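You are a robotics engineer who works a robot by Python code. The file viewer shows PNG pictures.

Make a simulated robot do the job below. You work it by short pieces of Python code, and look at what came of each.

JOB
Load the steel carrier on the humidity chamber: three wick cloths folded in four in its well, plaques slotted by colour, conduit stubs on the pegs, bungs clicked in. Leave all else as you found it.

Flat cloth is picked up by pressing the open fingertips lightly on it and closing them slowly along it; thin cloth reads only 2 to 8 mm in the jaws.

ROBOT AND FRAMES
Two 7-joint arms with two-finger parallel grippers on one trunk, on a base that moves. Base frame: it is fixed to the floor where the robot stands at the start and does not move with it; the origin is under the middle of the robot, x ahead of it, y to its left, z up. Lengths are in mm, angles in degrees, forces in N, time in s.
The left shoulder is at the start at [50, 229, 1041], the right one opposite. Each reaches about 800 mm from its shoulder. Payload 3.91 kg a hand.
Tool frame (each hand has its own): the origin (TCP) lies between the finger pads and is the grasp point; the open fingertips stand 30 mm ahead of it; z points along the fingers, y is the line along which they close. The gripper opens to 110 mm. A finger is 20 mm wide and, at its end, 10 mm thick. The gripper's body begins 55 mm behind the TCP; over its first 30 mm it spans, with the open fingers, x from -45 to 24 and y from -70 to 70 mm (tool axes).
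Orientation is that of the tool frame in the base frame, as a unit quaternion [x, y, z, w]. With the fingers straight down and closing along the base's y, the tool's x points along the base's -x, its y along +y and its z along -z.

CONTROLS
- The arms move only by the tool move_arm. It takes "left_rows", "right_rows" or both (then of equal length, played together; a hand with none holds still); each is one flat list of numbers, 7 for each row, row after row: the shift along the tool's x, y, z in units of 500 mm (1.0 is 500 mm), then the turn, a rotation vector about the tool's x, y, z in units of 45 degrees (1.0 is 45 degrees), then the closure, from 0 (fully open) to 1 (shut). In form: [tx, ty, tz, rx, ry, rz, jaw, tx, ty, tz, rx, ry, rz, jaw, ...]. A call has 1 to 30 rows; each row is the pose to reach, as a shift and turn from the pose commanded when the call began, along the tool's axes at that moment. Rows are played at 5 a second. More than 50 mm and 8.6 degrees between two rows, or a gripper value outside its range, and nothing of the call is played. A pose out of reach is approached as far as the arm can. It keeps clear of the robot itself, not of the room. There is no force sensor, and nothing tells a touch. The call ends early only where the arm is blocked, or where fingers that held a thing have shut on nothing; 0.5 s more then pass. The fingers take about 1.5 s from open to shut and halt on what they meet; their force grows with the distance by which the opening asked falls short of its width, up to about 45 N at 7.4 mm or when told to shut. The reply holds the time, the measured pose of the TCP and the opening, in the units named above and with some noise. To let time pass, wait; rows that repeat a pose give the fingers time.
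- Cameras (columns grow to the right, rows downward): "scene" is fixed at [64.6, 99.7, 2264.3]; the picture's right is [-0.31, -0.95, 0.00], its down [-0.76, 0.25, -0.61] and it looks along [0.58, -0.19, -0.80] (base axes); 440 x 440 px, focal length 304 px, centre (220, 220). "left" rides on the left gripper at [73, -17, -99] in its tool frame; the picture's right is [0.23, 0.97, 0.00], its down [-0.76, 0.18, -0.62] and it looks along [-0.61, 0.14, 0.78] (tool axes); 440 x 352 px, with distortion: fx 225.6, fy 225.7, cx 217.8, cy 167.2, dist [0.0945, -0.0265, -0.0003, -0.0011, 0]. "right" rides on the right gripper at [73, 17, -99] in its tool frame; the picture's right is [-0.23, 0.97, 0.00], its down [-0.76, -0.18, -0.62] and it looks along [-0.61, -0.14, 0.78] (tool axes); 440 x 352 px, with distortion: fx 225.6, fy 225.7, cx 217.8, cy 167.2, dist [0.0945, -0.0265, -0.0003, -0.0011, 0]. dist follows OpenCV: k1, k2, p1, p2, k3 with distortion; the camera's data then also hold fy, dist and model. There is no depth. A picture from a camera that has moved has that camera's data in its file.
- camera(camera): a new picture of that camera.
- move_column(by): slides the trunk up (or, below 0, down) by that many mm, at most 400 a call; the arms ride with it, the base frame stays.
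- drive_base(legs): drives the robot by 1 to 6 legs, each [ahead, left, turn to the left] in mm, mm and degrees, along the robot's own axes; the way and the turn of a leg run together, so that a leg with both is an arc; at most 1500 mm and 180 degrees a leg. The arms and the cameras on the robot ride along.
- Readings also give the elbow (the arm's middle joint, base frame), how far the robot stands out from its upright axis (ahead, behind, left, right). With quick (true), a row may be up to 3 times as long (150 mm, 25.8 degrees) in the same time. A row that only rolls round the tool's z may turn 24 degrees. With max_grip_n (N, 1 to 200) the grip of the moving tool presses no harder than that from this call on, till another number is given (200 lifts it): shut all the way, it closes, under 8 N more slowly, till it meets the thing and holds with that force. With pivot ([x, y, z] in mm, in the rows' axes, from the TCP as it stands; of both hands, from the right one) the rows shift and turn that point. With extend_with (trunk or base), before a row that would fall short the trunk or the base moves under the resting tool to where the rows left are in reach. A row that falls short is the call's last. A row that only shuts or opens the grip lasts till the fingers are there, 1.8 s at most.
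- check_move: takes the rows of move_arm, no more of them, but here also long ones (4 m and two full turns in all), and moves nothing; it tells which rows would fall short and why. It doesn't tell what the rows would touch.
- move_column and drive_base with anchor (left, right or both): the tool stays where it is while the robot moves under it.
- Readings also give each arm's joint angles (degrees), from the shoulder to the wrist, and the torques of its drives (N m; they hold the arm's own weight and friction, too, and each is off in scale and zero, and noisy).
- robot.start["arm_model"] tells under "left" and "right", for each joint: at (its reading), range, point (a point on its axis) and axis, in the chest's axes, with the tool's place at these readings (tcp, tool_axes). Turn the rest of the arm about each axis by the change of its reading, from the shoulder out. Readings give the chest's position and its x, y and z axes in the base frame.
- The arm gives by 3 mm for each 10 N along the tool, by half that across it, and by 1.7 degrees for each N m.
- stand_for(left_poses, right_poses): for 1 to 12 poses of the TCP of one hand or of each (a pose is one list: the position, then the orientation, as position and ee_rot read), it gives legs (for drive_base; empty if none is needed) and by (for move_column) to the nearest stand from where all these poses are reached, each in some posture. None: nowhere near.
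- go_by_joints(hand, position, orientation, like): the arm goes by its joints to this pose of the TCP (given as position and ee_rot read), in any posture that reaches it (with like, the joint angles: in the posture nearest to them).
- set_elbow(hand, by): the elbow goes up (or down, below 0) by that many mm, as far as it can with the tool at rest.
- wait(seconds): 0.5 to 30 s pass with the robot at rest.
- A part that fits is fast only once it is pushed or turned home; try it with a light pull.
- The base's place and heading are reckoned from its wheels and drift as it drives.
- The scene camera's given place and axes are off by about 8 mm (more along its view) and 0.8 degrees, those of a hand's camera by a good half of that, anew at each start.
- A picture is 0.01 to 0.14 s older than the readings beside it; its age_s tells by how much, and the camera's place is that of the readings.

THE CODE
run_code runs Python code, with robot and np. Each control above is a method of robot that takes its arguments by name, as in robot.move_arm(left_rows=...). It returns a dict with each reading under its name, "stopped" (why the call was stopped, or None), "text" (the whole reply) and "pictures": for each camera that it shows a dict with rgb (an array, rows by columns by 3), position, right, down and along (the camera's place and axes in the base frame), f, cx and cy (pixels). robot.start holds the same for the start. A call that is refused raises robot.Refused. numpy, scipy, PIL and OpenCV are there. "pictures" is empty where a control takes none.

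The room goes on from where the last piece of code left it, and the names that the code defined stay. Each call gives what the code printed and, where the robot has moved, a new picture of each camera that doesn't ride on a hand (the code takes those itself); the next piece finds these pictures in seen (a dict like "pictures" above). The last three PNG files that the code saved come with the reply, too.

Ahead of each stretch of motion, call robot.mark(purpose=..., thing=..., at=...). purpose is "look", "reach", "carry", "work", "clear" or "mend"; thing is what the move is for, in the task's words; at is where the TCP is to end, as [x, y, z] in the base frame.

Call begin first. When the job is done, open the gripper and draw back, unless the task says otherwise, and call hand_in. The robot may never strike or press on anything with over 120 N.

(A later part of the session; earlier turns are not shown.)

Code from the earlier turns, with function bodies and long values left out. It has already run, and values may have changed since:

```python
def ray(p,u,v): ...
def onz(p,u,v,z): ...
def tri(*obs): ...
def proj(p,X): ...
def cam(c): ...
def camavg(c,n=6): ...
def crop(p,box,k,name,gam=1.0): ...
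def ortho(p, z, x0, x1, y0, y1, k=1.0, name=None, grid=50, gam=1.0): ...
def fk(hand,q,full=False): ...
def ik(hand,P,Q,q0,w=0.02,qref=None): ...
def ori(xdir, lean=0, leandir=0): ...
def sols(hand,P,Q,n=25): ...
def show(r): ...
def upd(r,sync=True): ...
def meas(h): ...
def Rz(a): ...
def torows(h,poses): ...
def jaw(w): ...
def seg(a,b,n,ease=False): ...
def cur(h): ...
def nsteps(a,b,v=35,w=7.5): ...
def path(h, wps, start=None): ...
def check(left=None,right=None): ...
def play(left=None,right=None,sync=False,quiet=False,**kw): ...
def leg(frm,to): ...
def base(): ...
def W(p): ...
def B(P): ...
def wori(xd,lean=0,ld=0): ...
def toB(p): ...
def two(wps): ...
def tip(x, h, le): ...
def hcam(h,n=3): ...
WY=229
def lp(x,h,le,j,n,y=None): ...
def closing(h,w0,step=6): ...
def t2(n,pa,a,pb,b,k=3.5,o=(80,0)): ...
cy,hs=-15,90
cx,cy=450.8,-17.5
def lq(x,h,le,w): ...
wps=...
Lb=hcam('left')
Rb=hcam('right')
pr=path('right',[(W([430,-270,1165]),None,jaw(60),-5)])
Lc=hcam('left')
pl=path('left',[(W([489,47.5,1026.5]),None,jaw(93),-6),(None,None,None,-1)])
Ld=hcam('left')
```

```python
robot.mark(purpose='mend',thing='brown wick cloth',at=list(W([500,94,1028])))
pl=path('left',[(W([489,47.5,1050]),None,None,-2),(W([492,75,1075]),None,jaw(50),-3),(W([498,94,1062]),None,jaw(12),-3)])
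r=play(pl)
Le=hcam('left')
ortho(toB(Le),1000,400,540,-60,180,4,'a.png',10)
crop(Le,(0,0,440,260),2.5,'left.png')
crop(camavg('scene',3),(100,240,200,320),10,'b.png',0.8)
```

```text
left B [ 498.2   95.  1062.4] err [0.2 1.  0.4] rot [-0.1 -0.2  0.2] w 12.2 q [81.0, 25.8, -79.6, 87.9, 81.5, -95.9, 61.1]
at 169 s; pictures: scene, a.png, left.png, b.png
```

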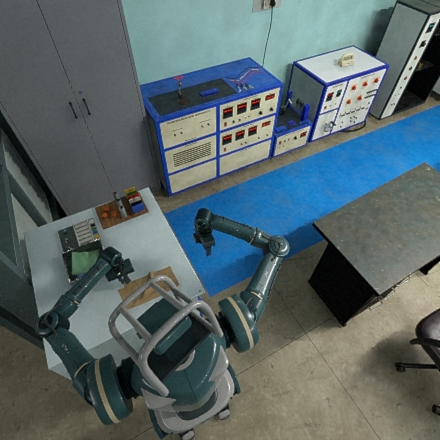

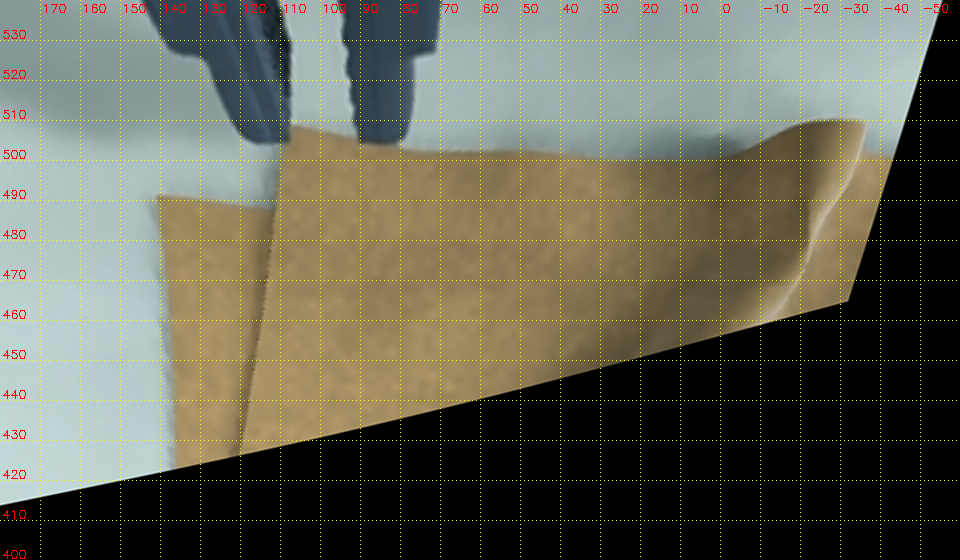

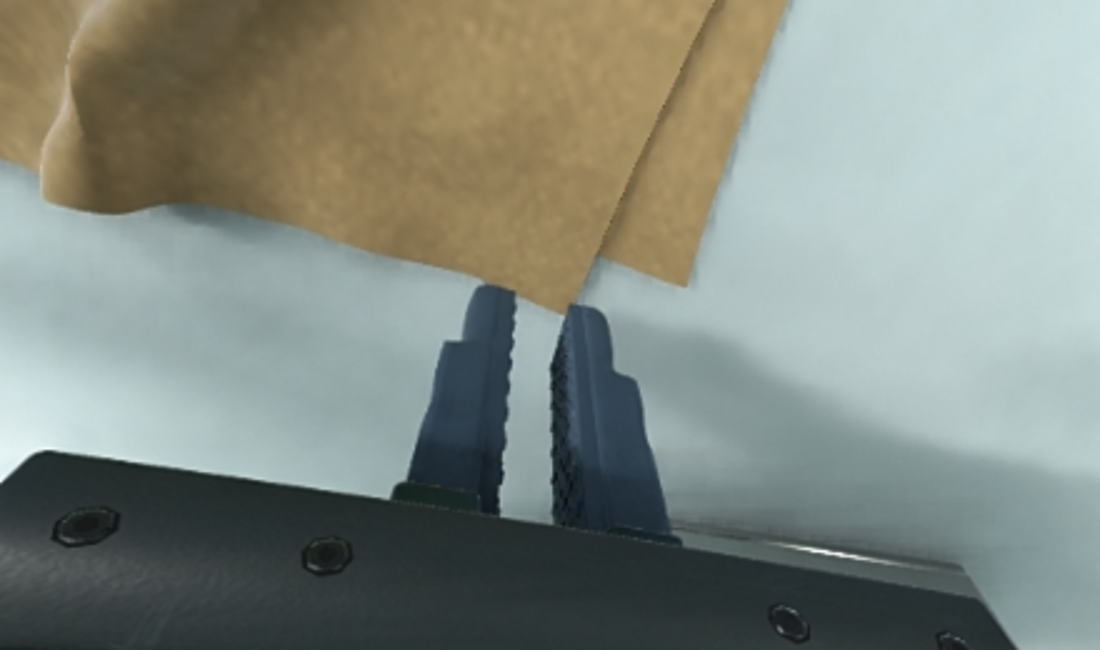

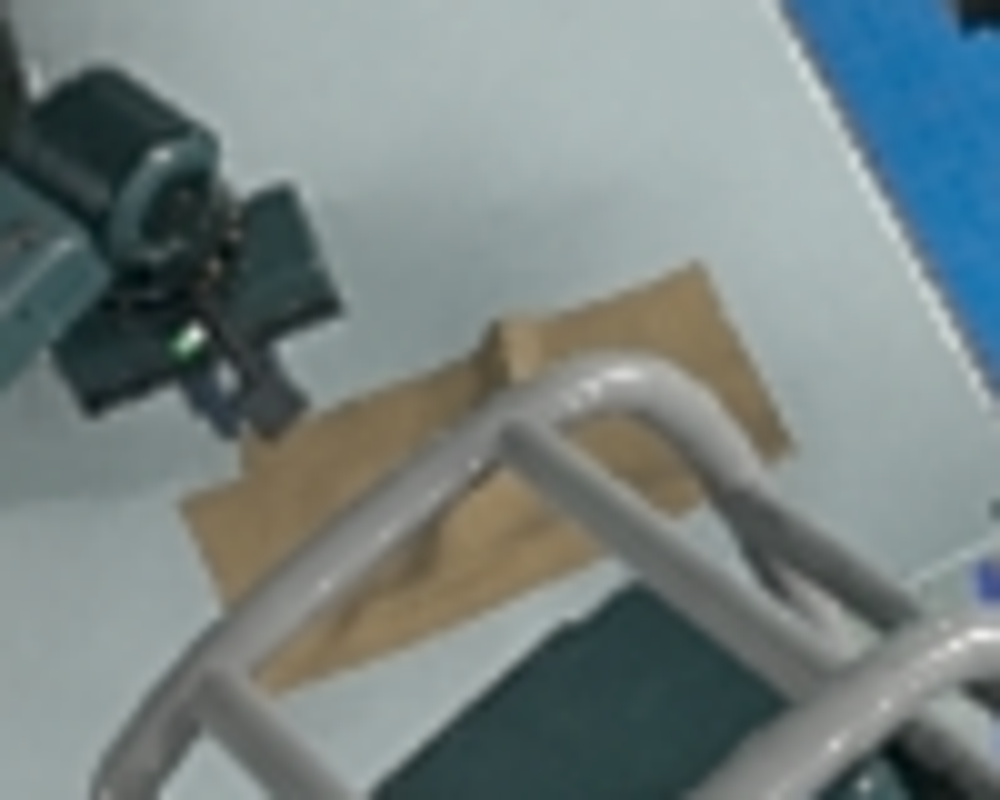

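```python
pr=path('right',[(W([448,-130,1075]),None,None,-4),(W([448,-98,1040]),None,None,-2),(W([448,-98,1028]),None,None,-2)])
pl=path('left',[(W([502,97,1050]),None,1,-4),(W([503,97,1036]),None,None,-2),(W([503,97,1026.3]),None,None,-2)])
print(check(pl,pr))
r=play(pl,pr)
Lf=hcam('left');Rf=hcam('right')
crop(Lf,(0,0,440,260),2.5,'left.png');crop(Rf,(0,0,440,260),2.5,'right.png')
```

```text
every row is in reach
left B [ 503.    96.6 1028.3] err [-0.  -0.4  2. ] rot [-0.1 -0.4  0.2] w 0.0 q [78.7, 25.6, -82.2, 85.9, 79.5, -91.9, 59.6]
right B [ 447.9  -97.5 1030.8] err [-0.1  0.5  2.8] rot [ 0.2 -0.1  0. ] w 59.8 q [79.9, 30.9, -85.2, 100.4, 81.4, -90.9, -20.9]
at 171 s; pictures: scene, left.png, right.png
```

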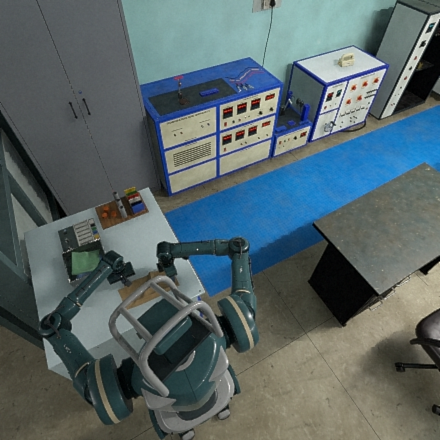

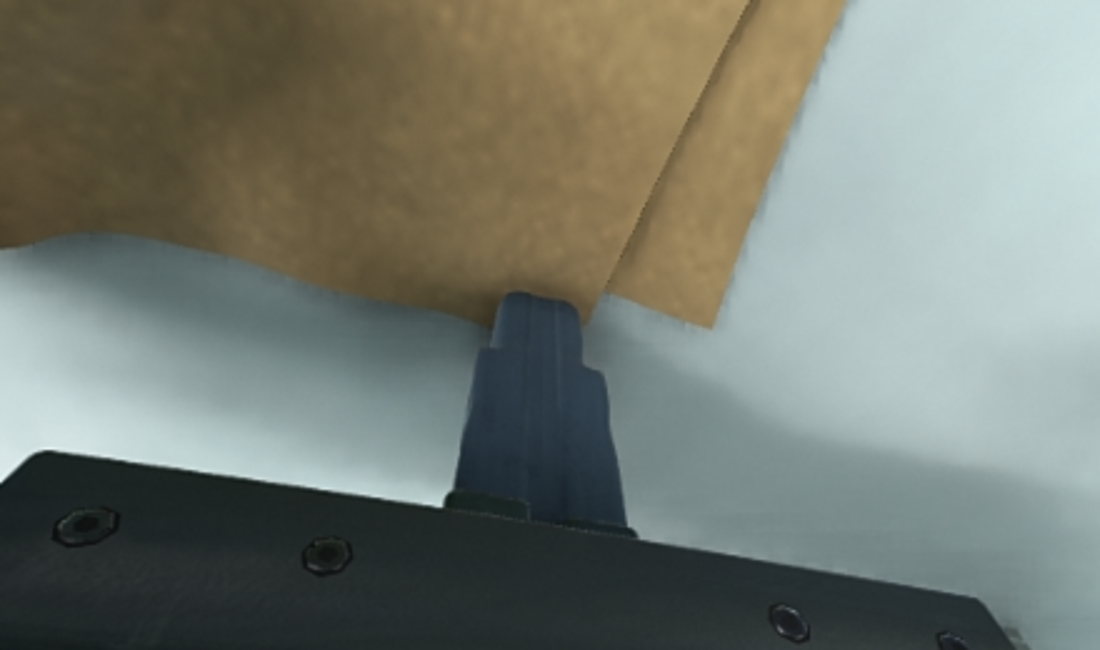

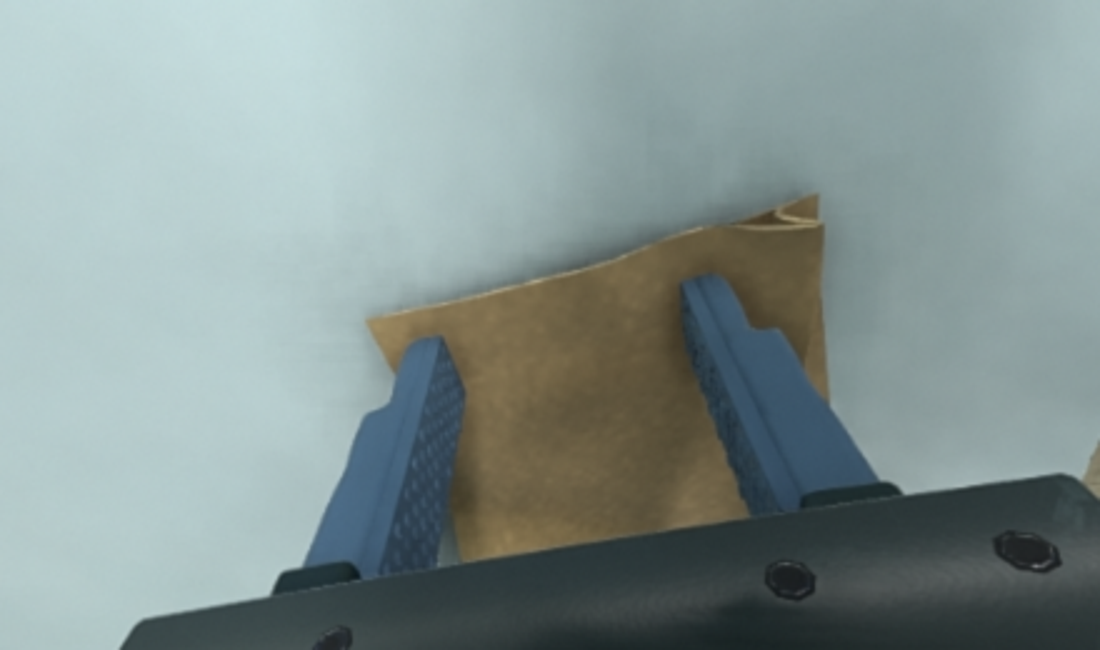

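```python
r=play(path('left',[(W([501,126,1026.3]),None,None,-6)]))
Lg=hcam('left');Rg=hcam('right')
crop(Lg,(0,0,440,260),2.5,'left.png');crop(Rg,(0,0,440,260),2.5,'right.png')
crop(camavg('scene',3),(100,240,200,320),10,'b.png',0.8)
```

```text
left B [ 500.9  124.8 1028.2] err [-0.1 -1.2  1.9] rot [-0.2 -0.4  0.2] w 0.0 q [78.2, 30.2, -81.5, 88.6, 79.7, -91.9, 57.6]
at 173 s; pictures: scene, left.png, right.png, b.png
```

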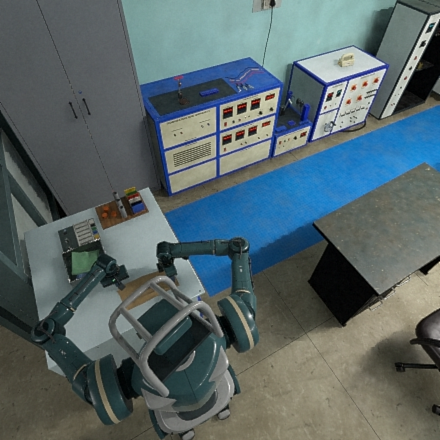

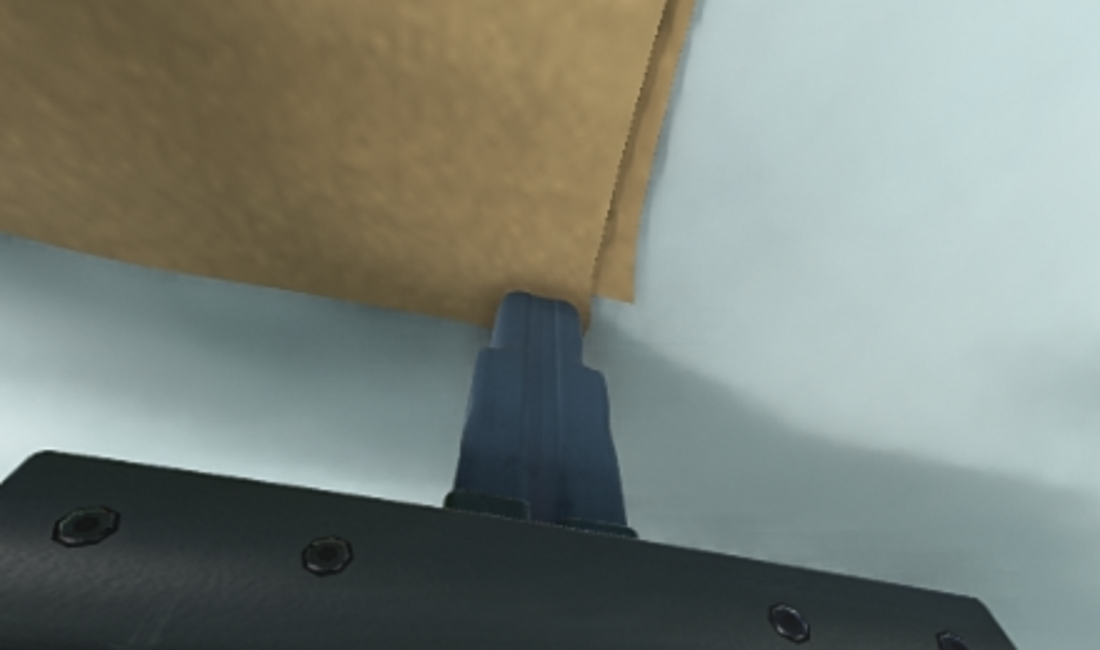

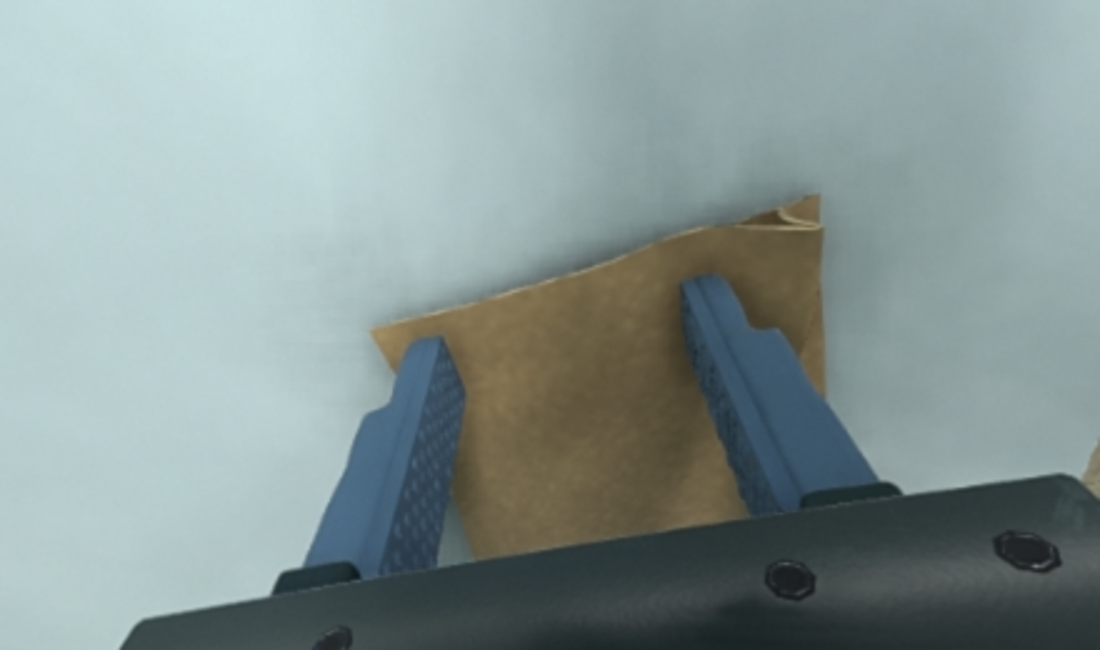

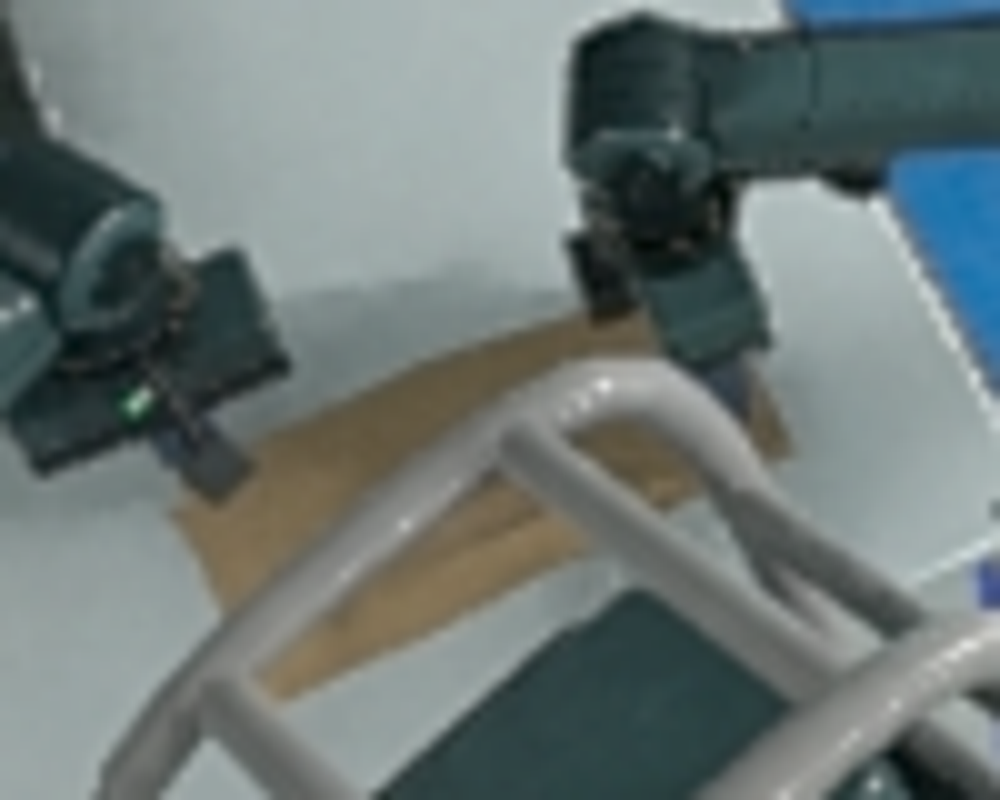

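```python
robot.mark(purpose='reach',thing='brown wick cloth',at=list(W([442,14,1028])))
pr=path('right',[(W([448,-100,1055]),None,None,-1),(W([440,-190,1120]),None,None,-3),(W([430,-270,1165]),None,None,-3)])
pl=path('left',[(W([501,126,1045]),None,None,-1),(W([480,90,1080]),None,jaw(30),-3),(W([442,14,1066]),None,jaw(60),-4)])
r=play(pl,pr)
Lh=hcam('left')
ortho(toB(Lh),1000,340,540,-150,170,3,'a.png',25)
crop(Lh,(0,0,440,260),2.5,'left.png')
```

```text
left B [ 442.    13.8 1066. ] err [ 0.  -0.2  0. ] rot [ 0.1 -0.1  0.3] w 59.8 q [81.4, 16.5, -81.1, 93.6, 82.0, -96.9, 76.2]
right B [ 429.8 -270.  1165.2] err [-0.2  0.   0.2] rot [0.3 0.  0. ] w 60.0 q [90.9, 57.9, -74.3, 107.6, 95.8, -105.3, -39.4]
at 175 s; pictures: scene, a.png, left.png
```

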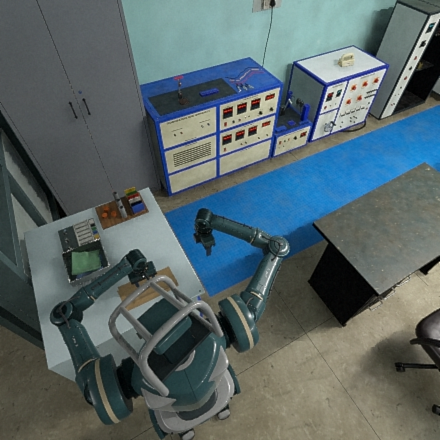

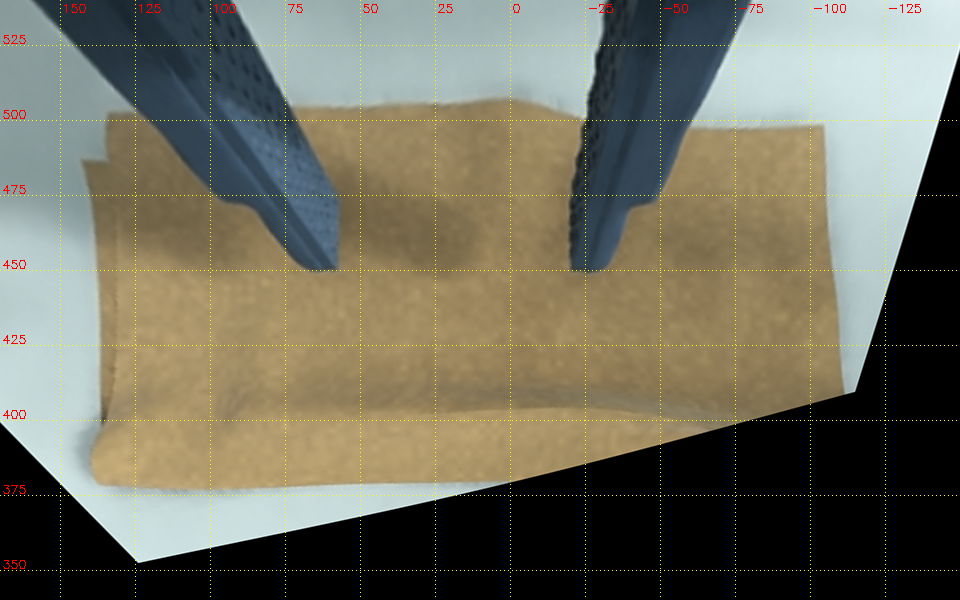

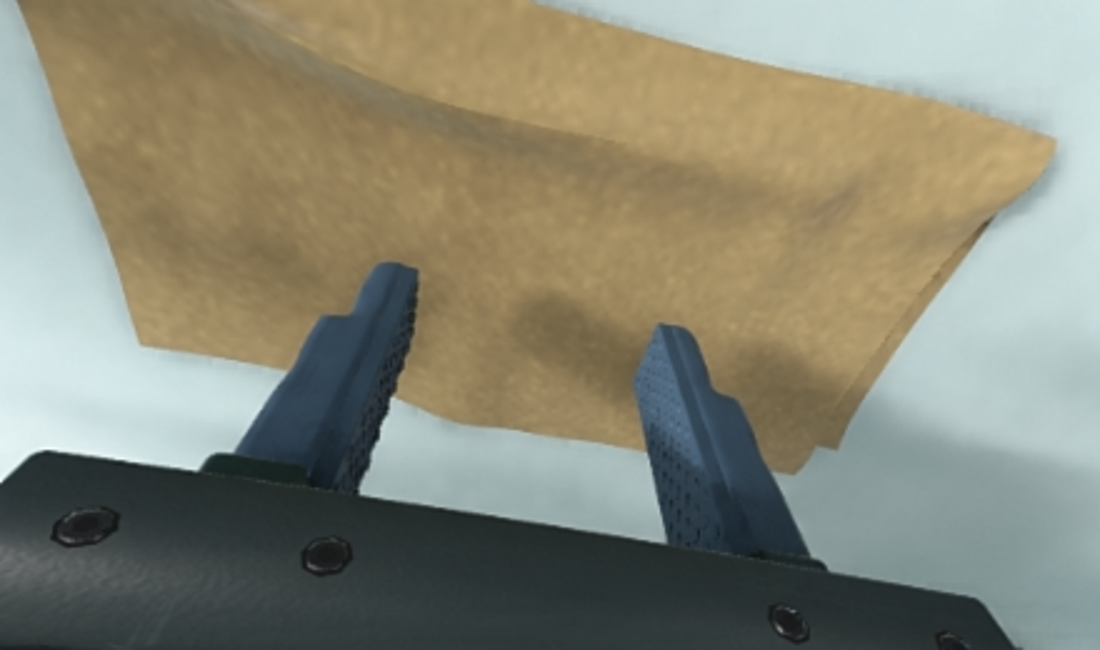

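```python
px,py=442,14
r=play(path('left',[(W([px,py,1035]),wori(180,0.4,-90),None,-2),(W([px,py,1026.8]),None,None,-2)]))
robot.mark(purpose='work',thing='brown wick cloth',at=list(W([px,py,1028])))
r=play(closing('left',60))
Li=hcam('left')
ortho(toB(Li),1000,340,540,-150,170,3,'a.png',25)
crop(Li,(0,0,440,260),2.5,'left.png')
```

```text
left B [ 442.3   13.5 1029. ] err [ 0.3 -0.5  2.2] rot [0.1 0.  0.2] w 59.8 q [77.7, 16.7, -83.1, 92.9, 78.5, -93.5, 75.3]
left B [ 442.7   13.6 1028.9] err [ 0.7 -0.4  2.1] rot [-0.2 -0.1  0.1] w 3.2 q [78.6, 17.0, -84.1, 92.9, 79.3, -92.5, 75.2]
at 184 s; pictures: scene, a.png, left.png
```

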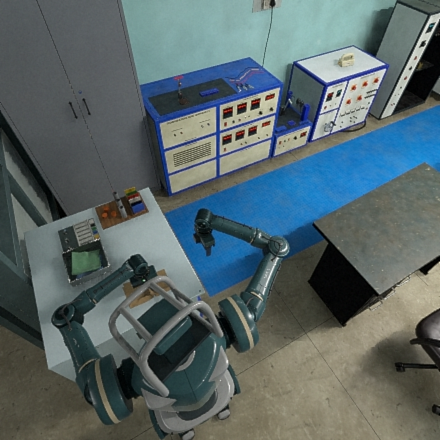

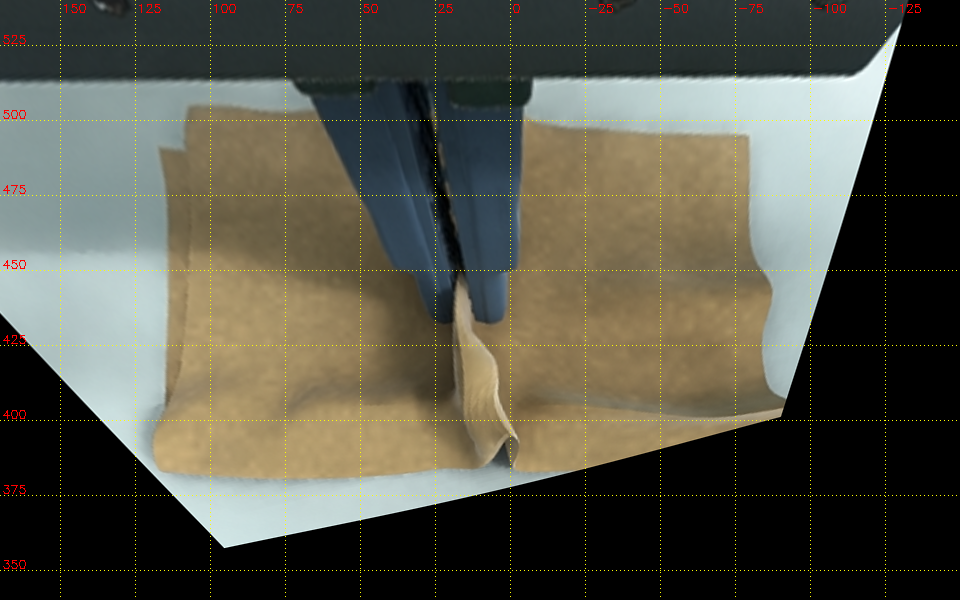

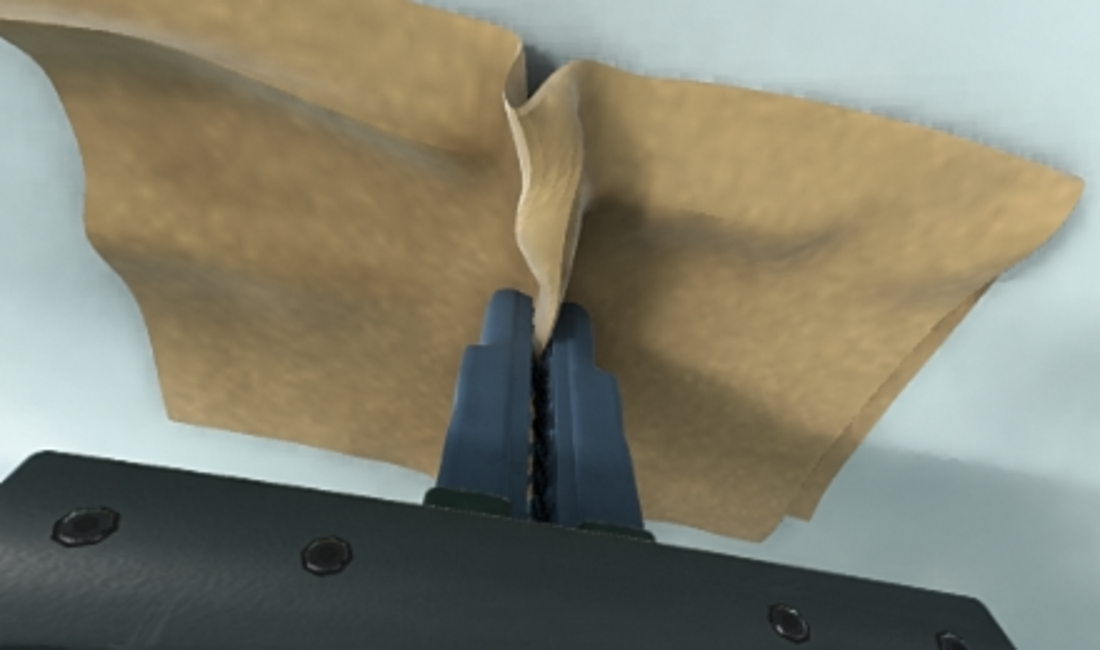

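```python
robot.mark(purpose='carry',thing='brown wick cloth',at=list(W([636,WY,1070])))
pl=path('left',[(W([px,py,1050]),wori(180),None,-2),(W([px,py,1130]),None,None,-4),(W([465,60,1178]),wori(152,3,0),None,-5),(W([520,160,1200]),wori(110,14,0),None,-6),lp(600,182,25,1,-4,WY)])
r=play(pl)
Lj=hcam('left',1)
crop(Lj,(0,0,440,260),2.5,'left.png')
crop(camavg('scene',3),(20,190,180,350),6,'a.png')
```

```text
left B [ 586.9  230.  1206.5] err [-0.5  1.   0.3] rot [ 0.1 -0.1 -0.1] w 3.2 q [95.0, 41.9, -76.6, 86.9, 75.3, -89.0, -46.8]
at 190 s; pictures: scene, left.png, a.png
```

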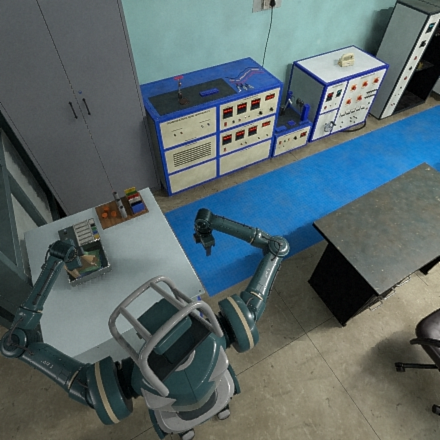

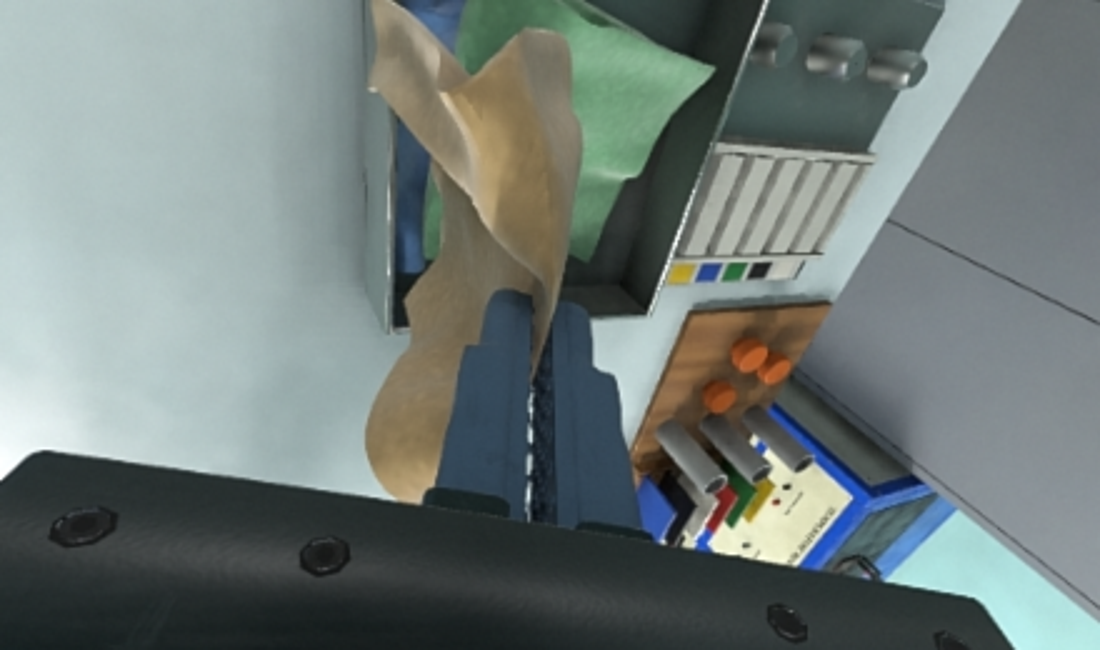

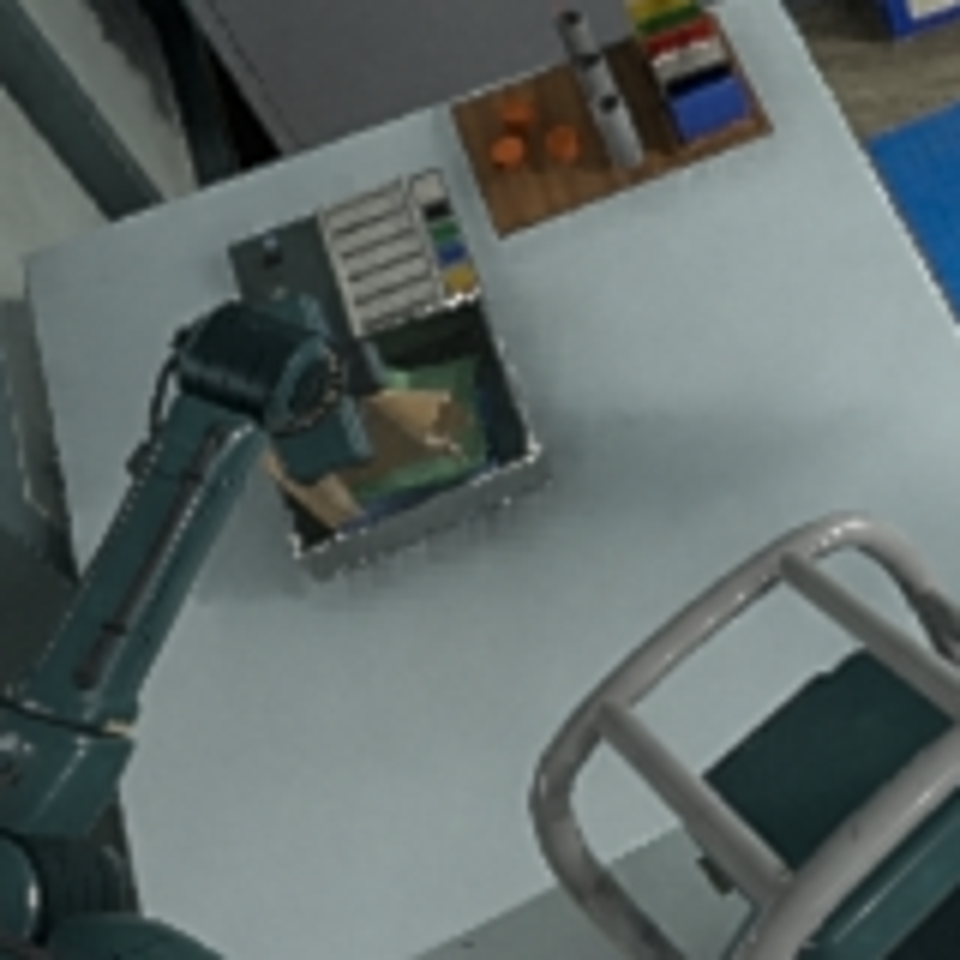

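```python
pl=path('left',[lp(700,176,42,1,-4),lp(742,150,52,1,-3),lp(742,124,54,1,-2),lp(708,98,50,1,-3),lp(678,76,44,1,-3)])
print(check(pl))
r=play(pl)
Lo=hcam('left',1)
crop(Lo,(0,0,440,260),2.5,'left.png')
crop(camavg('scene',3),(50,210,140,300),10,'a.png',0.8)
```

```text
every row is in reach
left B [ 656.5  229.  1094.2] err [-0.7  0.  -0.4] rot [0.1 0.1 0.3] w 3.2 q [80.4, 41.4, -81.3, 85.3, 49.7, -61.2, -38.4]
at 195 s; pictures: scene, left.png, a.png
```

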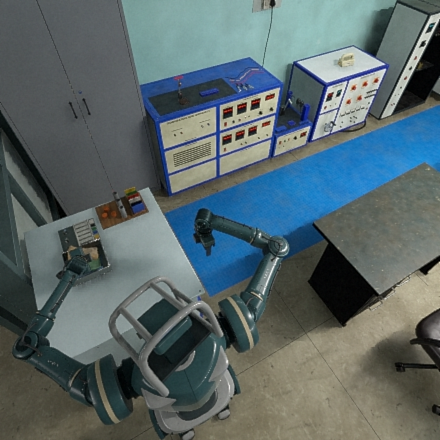

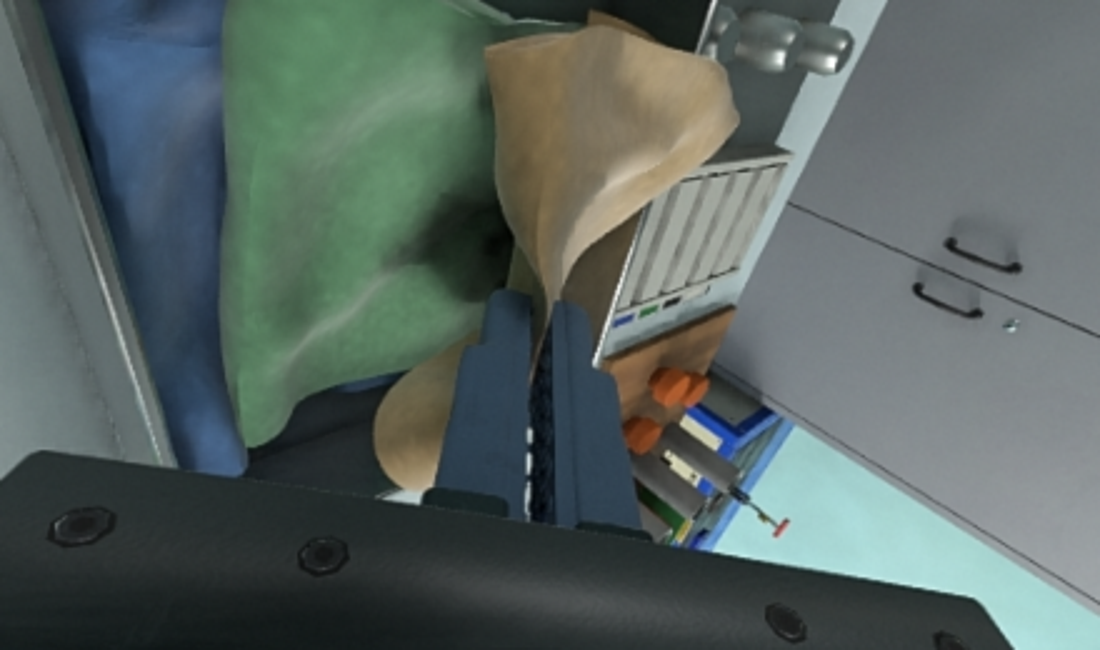

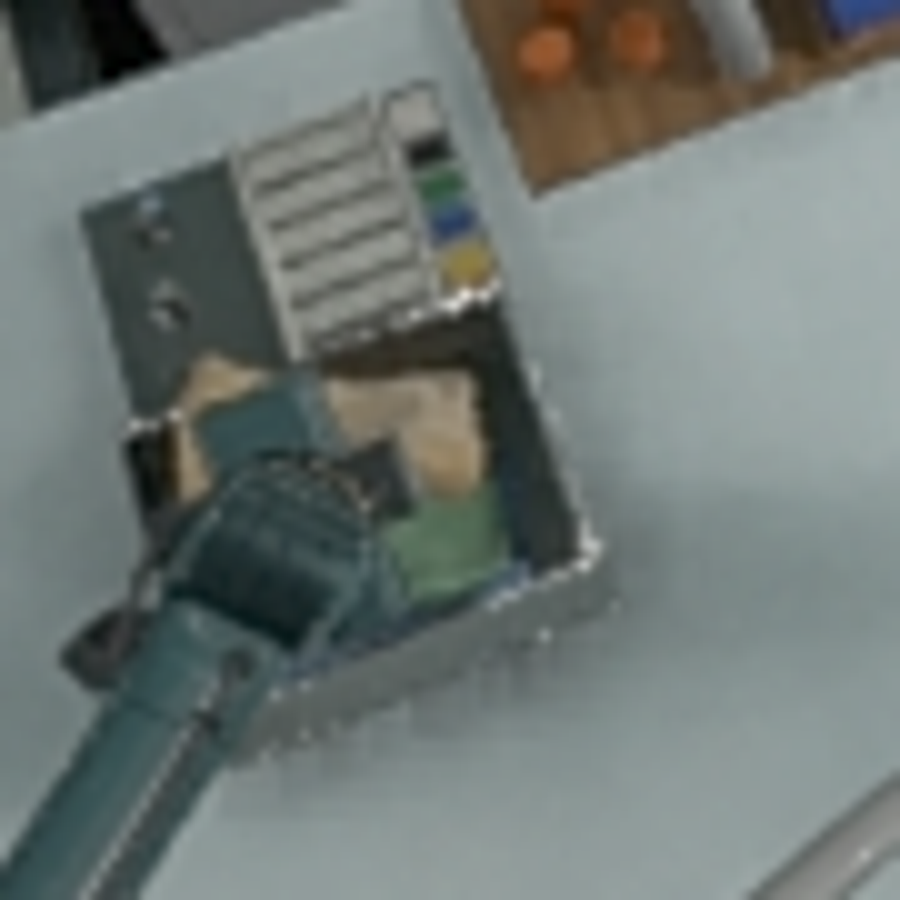

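```python
pl=path('left',[lp(657,58,40,1,-2,227),lp(644,44,36,1,-2,225)])
r=play(pl)
Lp=hcam('left',1)
crop(Lp,(0,0,440,260),2.5,'left.png')
crop(camavg('scene',3),(50,210,140,300),10,'a.png',0.8)
```

```text
left B [ 626.4  225.1 1065.3] err [0.  0.1 0. ] rot [ 0.2 -0.   0.1] w 3.2 q [78.9, 42.3, -81.9, 88.1, 54.4, -65.9, -38.9]
at 196 s; pictures: scene, left.png, a.png
```

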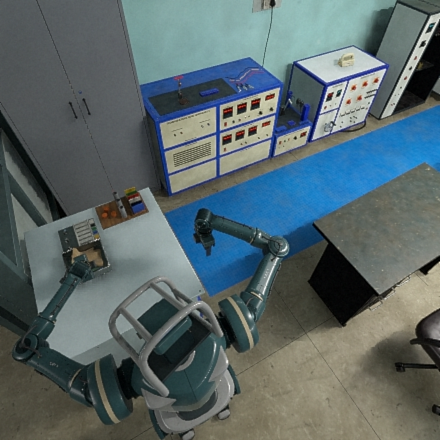

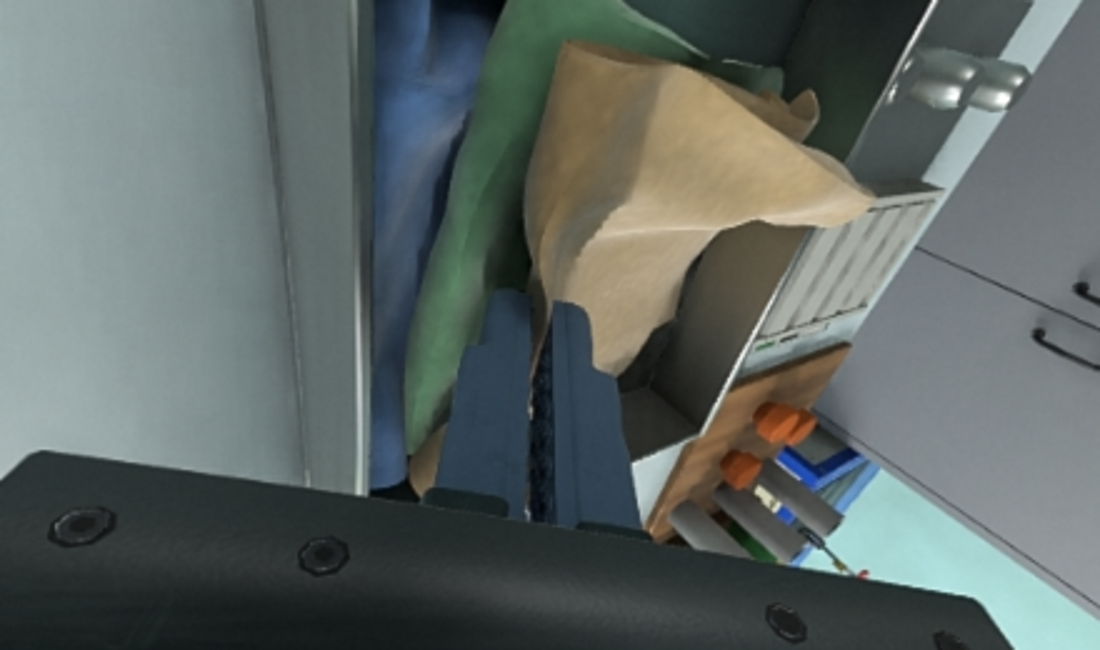

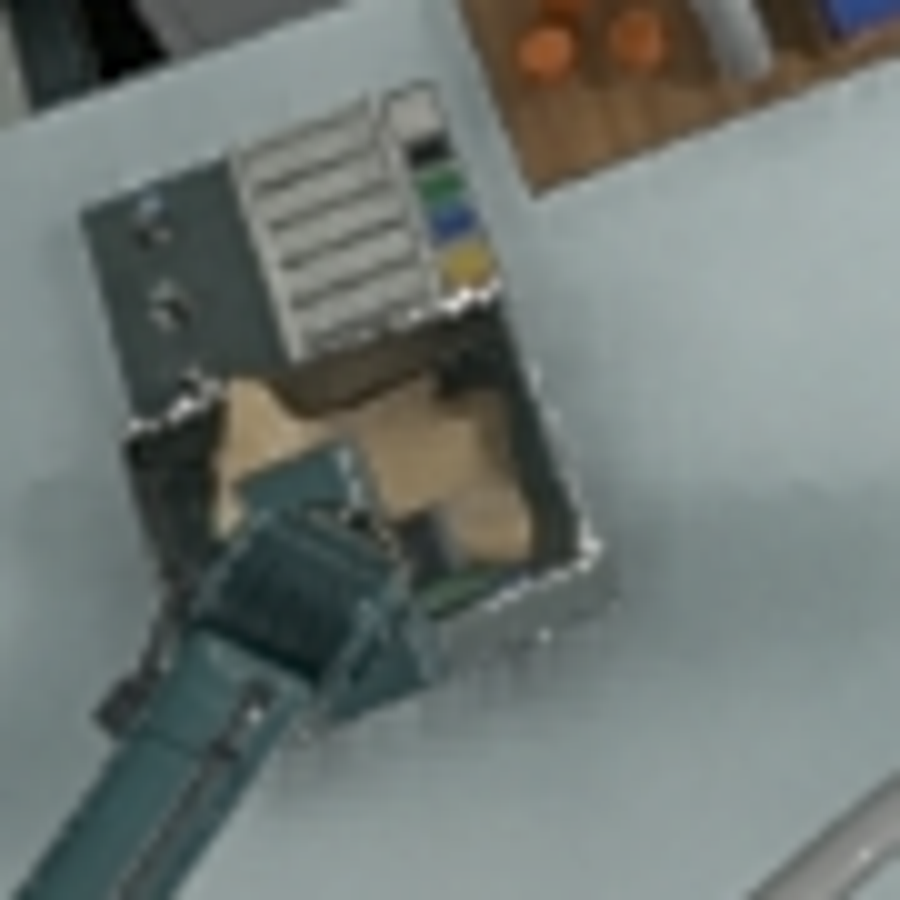

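```python
pl=path('left',[lp(640,39,32,1,-1,225)])
r=play(pl,quiet=True)
robot.mark(purpose='clear',thing='brown wick cloth',at=list(W([600,WY+10,1170])))
pl=path('left',[lp(640,39,32,jaw(22),-1,225),lp(630,51,30,jaw(24),-2,225),lp(620,75,27,jaw(26),-2,225),lp(615,110,23,jaw(26),-2),lp(620,145,20,jaw(14),-2,WY+15)])
r=play(pl)
Lq=hcam('left',2)
crop(Lq,(0,0,440,260),2.5,'left.png')
crop(camavg('scene',3),(50,210,140,300),10,'a.png',0.8)
ortho(toB(Lq),1035,560,800,110,350,4,'b.png',25,0.8);
```

```text
left B [ 609.1  244.  1170.2] err [-0.6 -0.   0. ] rot [-0.   0.1 -0.1] w 13.8 q [92.0, 38.9, -77.3, 77.2, 76.3, -88.1, -53.1]
at 199 s; pictures: scene, left.png, a.png, b.png
```

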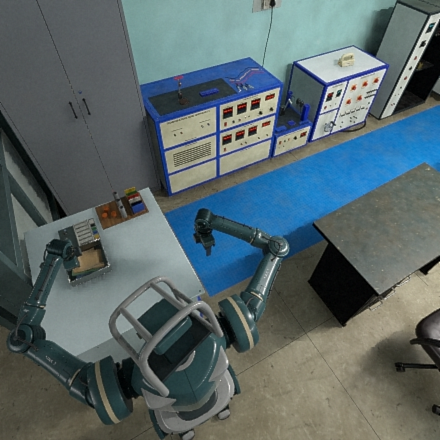

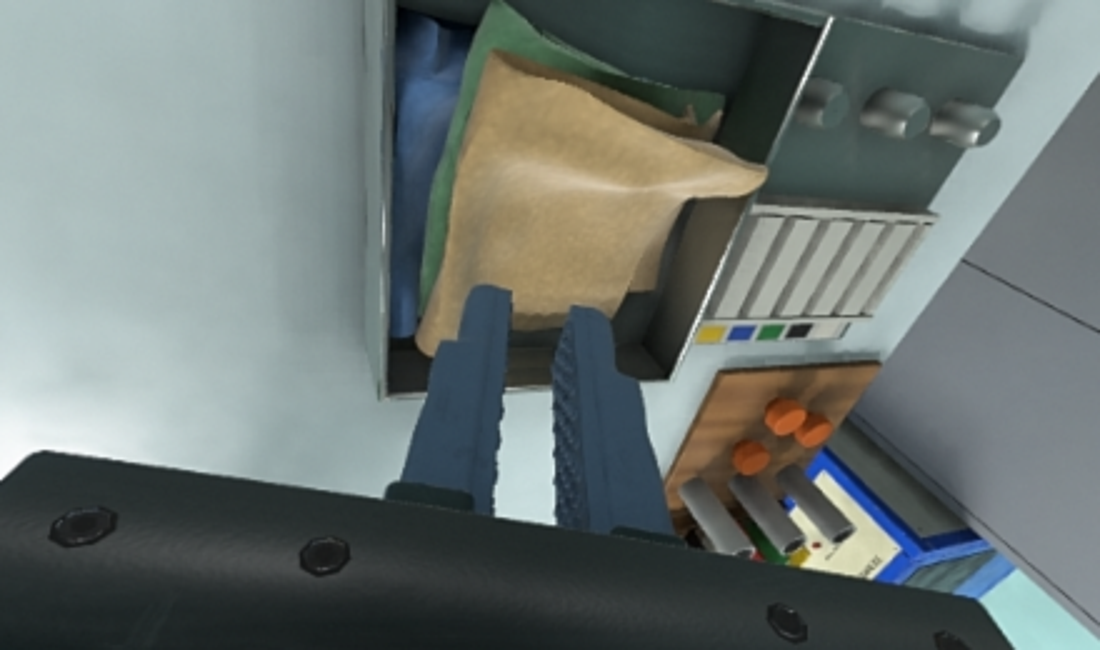

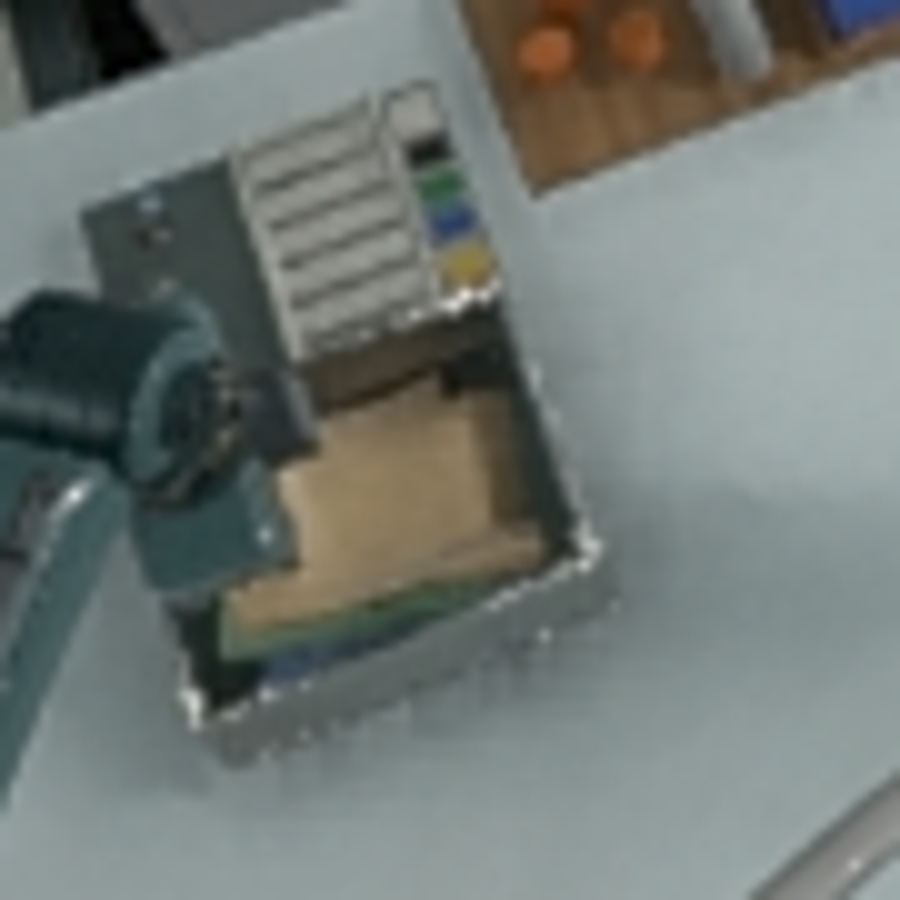

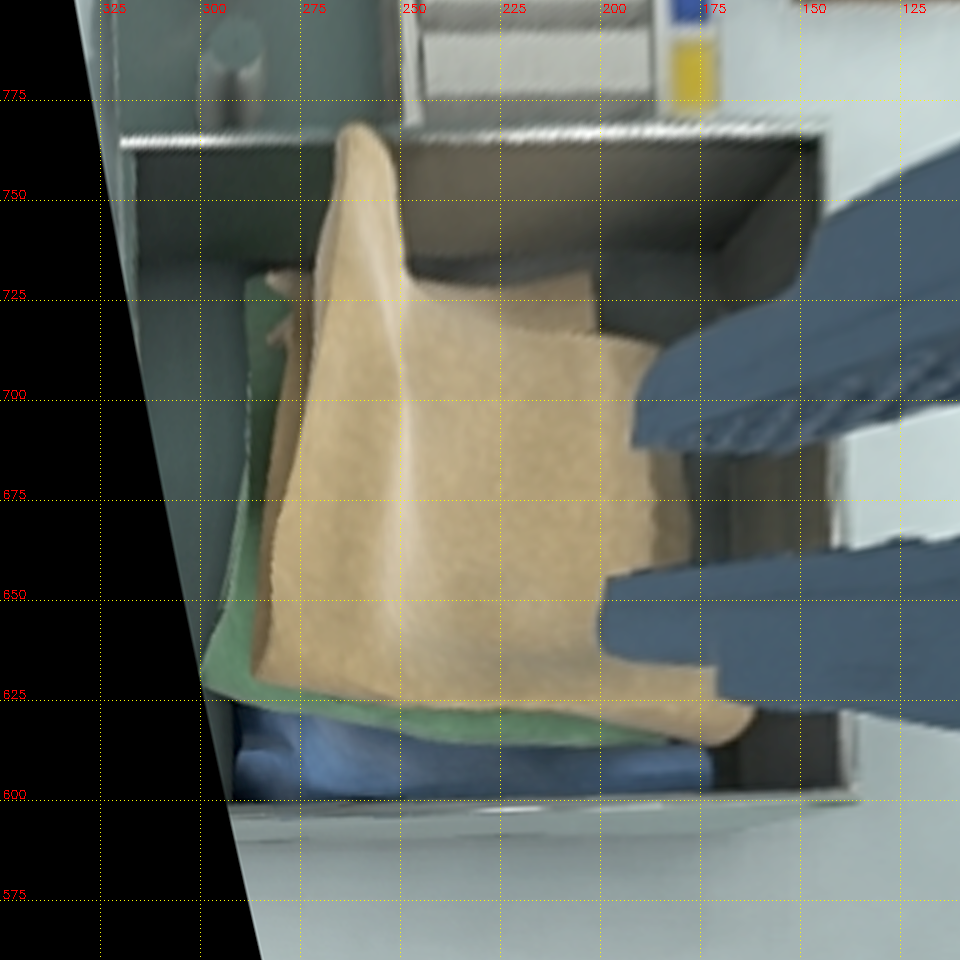

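```python
robot.mark(purpose='work',thing='brown wick cloth',at=list(W([700,260,1048])))
pl=path('left',[lp(712,85,26,1,-5,260)])
r=play(pl)
Lr=hcam('left',1)
pl=path('left',[lp(718,50,26,1,-2,260),lp(718,23,26,1,-3,260)])
r=play(pl)
Ls=hcam('left',1)
robot.mark(purpose='clear',thing='brown wick cloth',at=list(W([600,WY+10,1175])))
pl=path('left',[lp(716,60,26,1,-2,260),lp(670,125,22,jaw(30),-3,255),lp(620,160,18,jaw(60),-2,250)])
r=play(pl)
Lt=hcam('left',2)
crop(Lr,(0,0,440,260),2.5,'b.png');crop(Ls,(0,0,440,260),2.5,'a.png');crop(Lt,(0,0,440,260),2.5,'left.png')
```

```text
left B [ 698.8  259.9 1108.5] err [-0.1 -0.1 -0.5] rot [-0.2  0.3 -0.2] w 0.0 q [87.0, 28.0, -79.3, 51.3, 72.2, -71.8, -66.3]
left B [ 704.8  260.4 1047.4] err [-0.   0.4  0.4] rot [-0.1  0.2 -0. ] w 0.0 q [81.2, 26.1, -79.3, 47.4, 70.0, -65.6, -67.3]
left B [ 610.1  250.2 1185.1] err [-0.6  0.2 -0.4] rot [ 0.  -0.2  0.1] w 60.2 q [94.3, 38.0, -77.7, 73.8, 78.5, -90.5, -55.3]
at 204 s; pictures: scene, b.png, a.png, left.png
```

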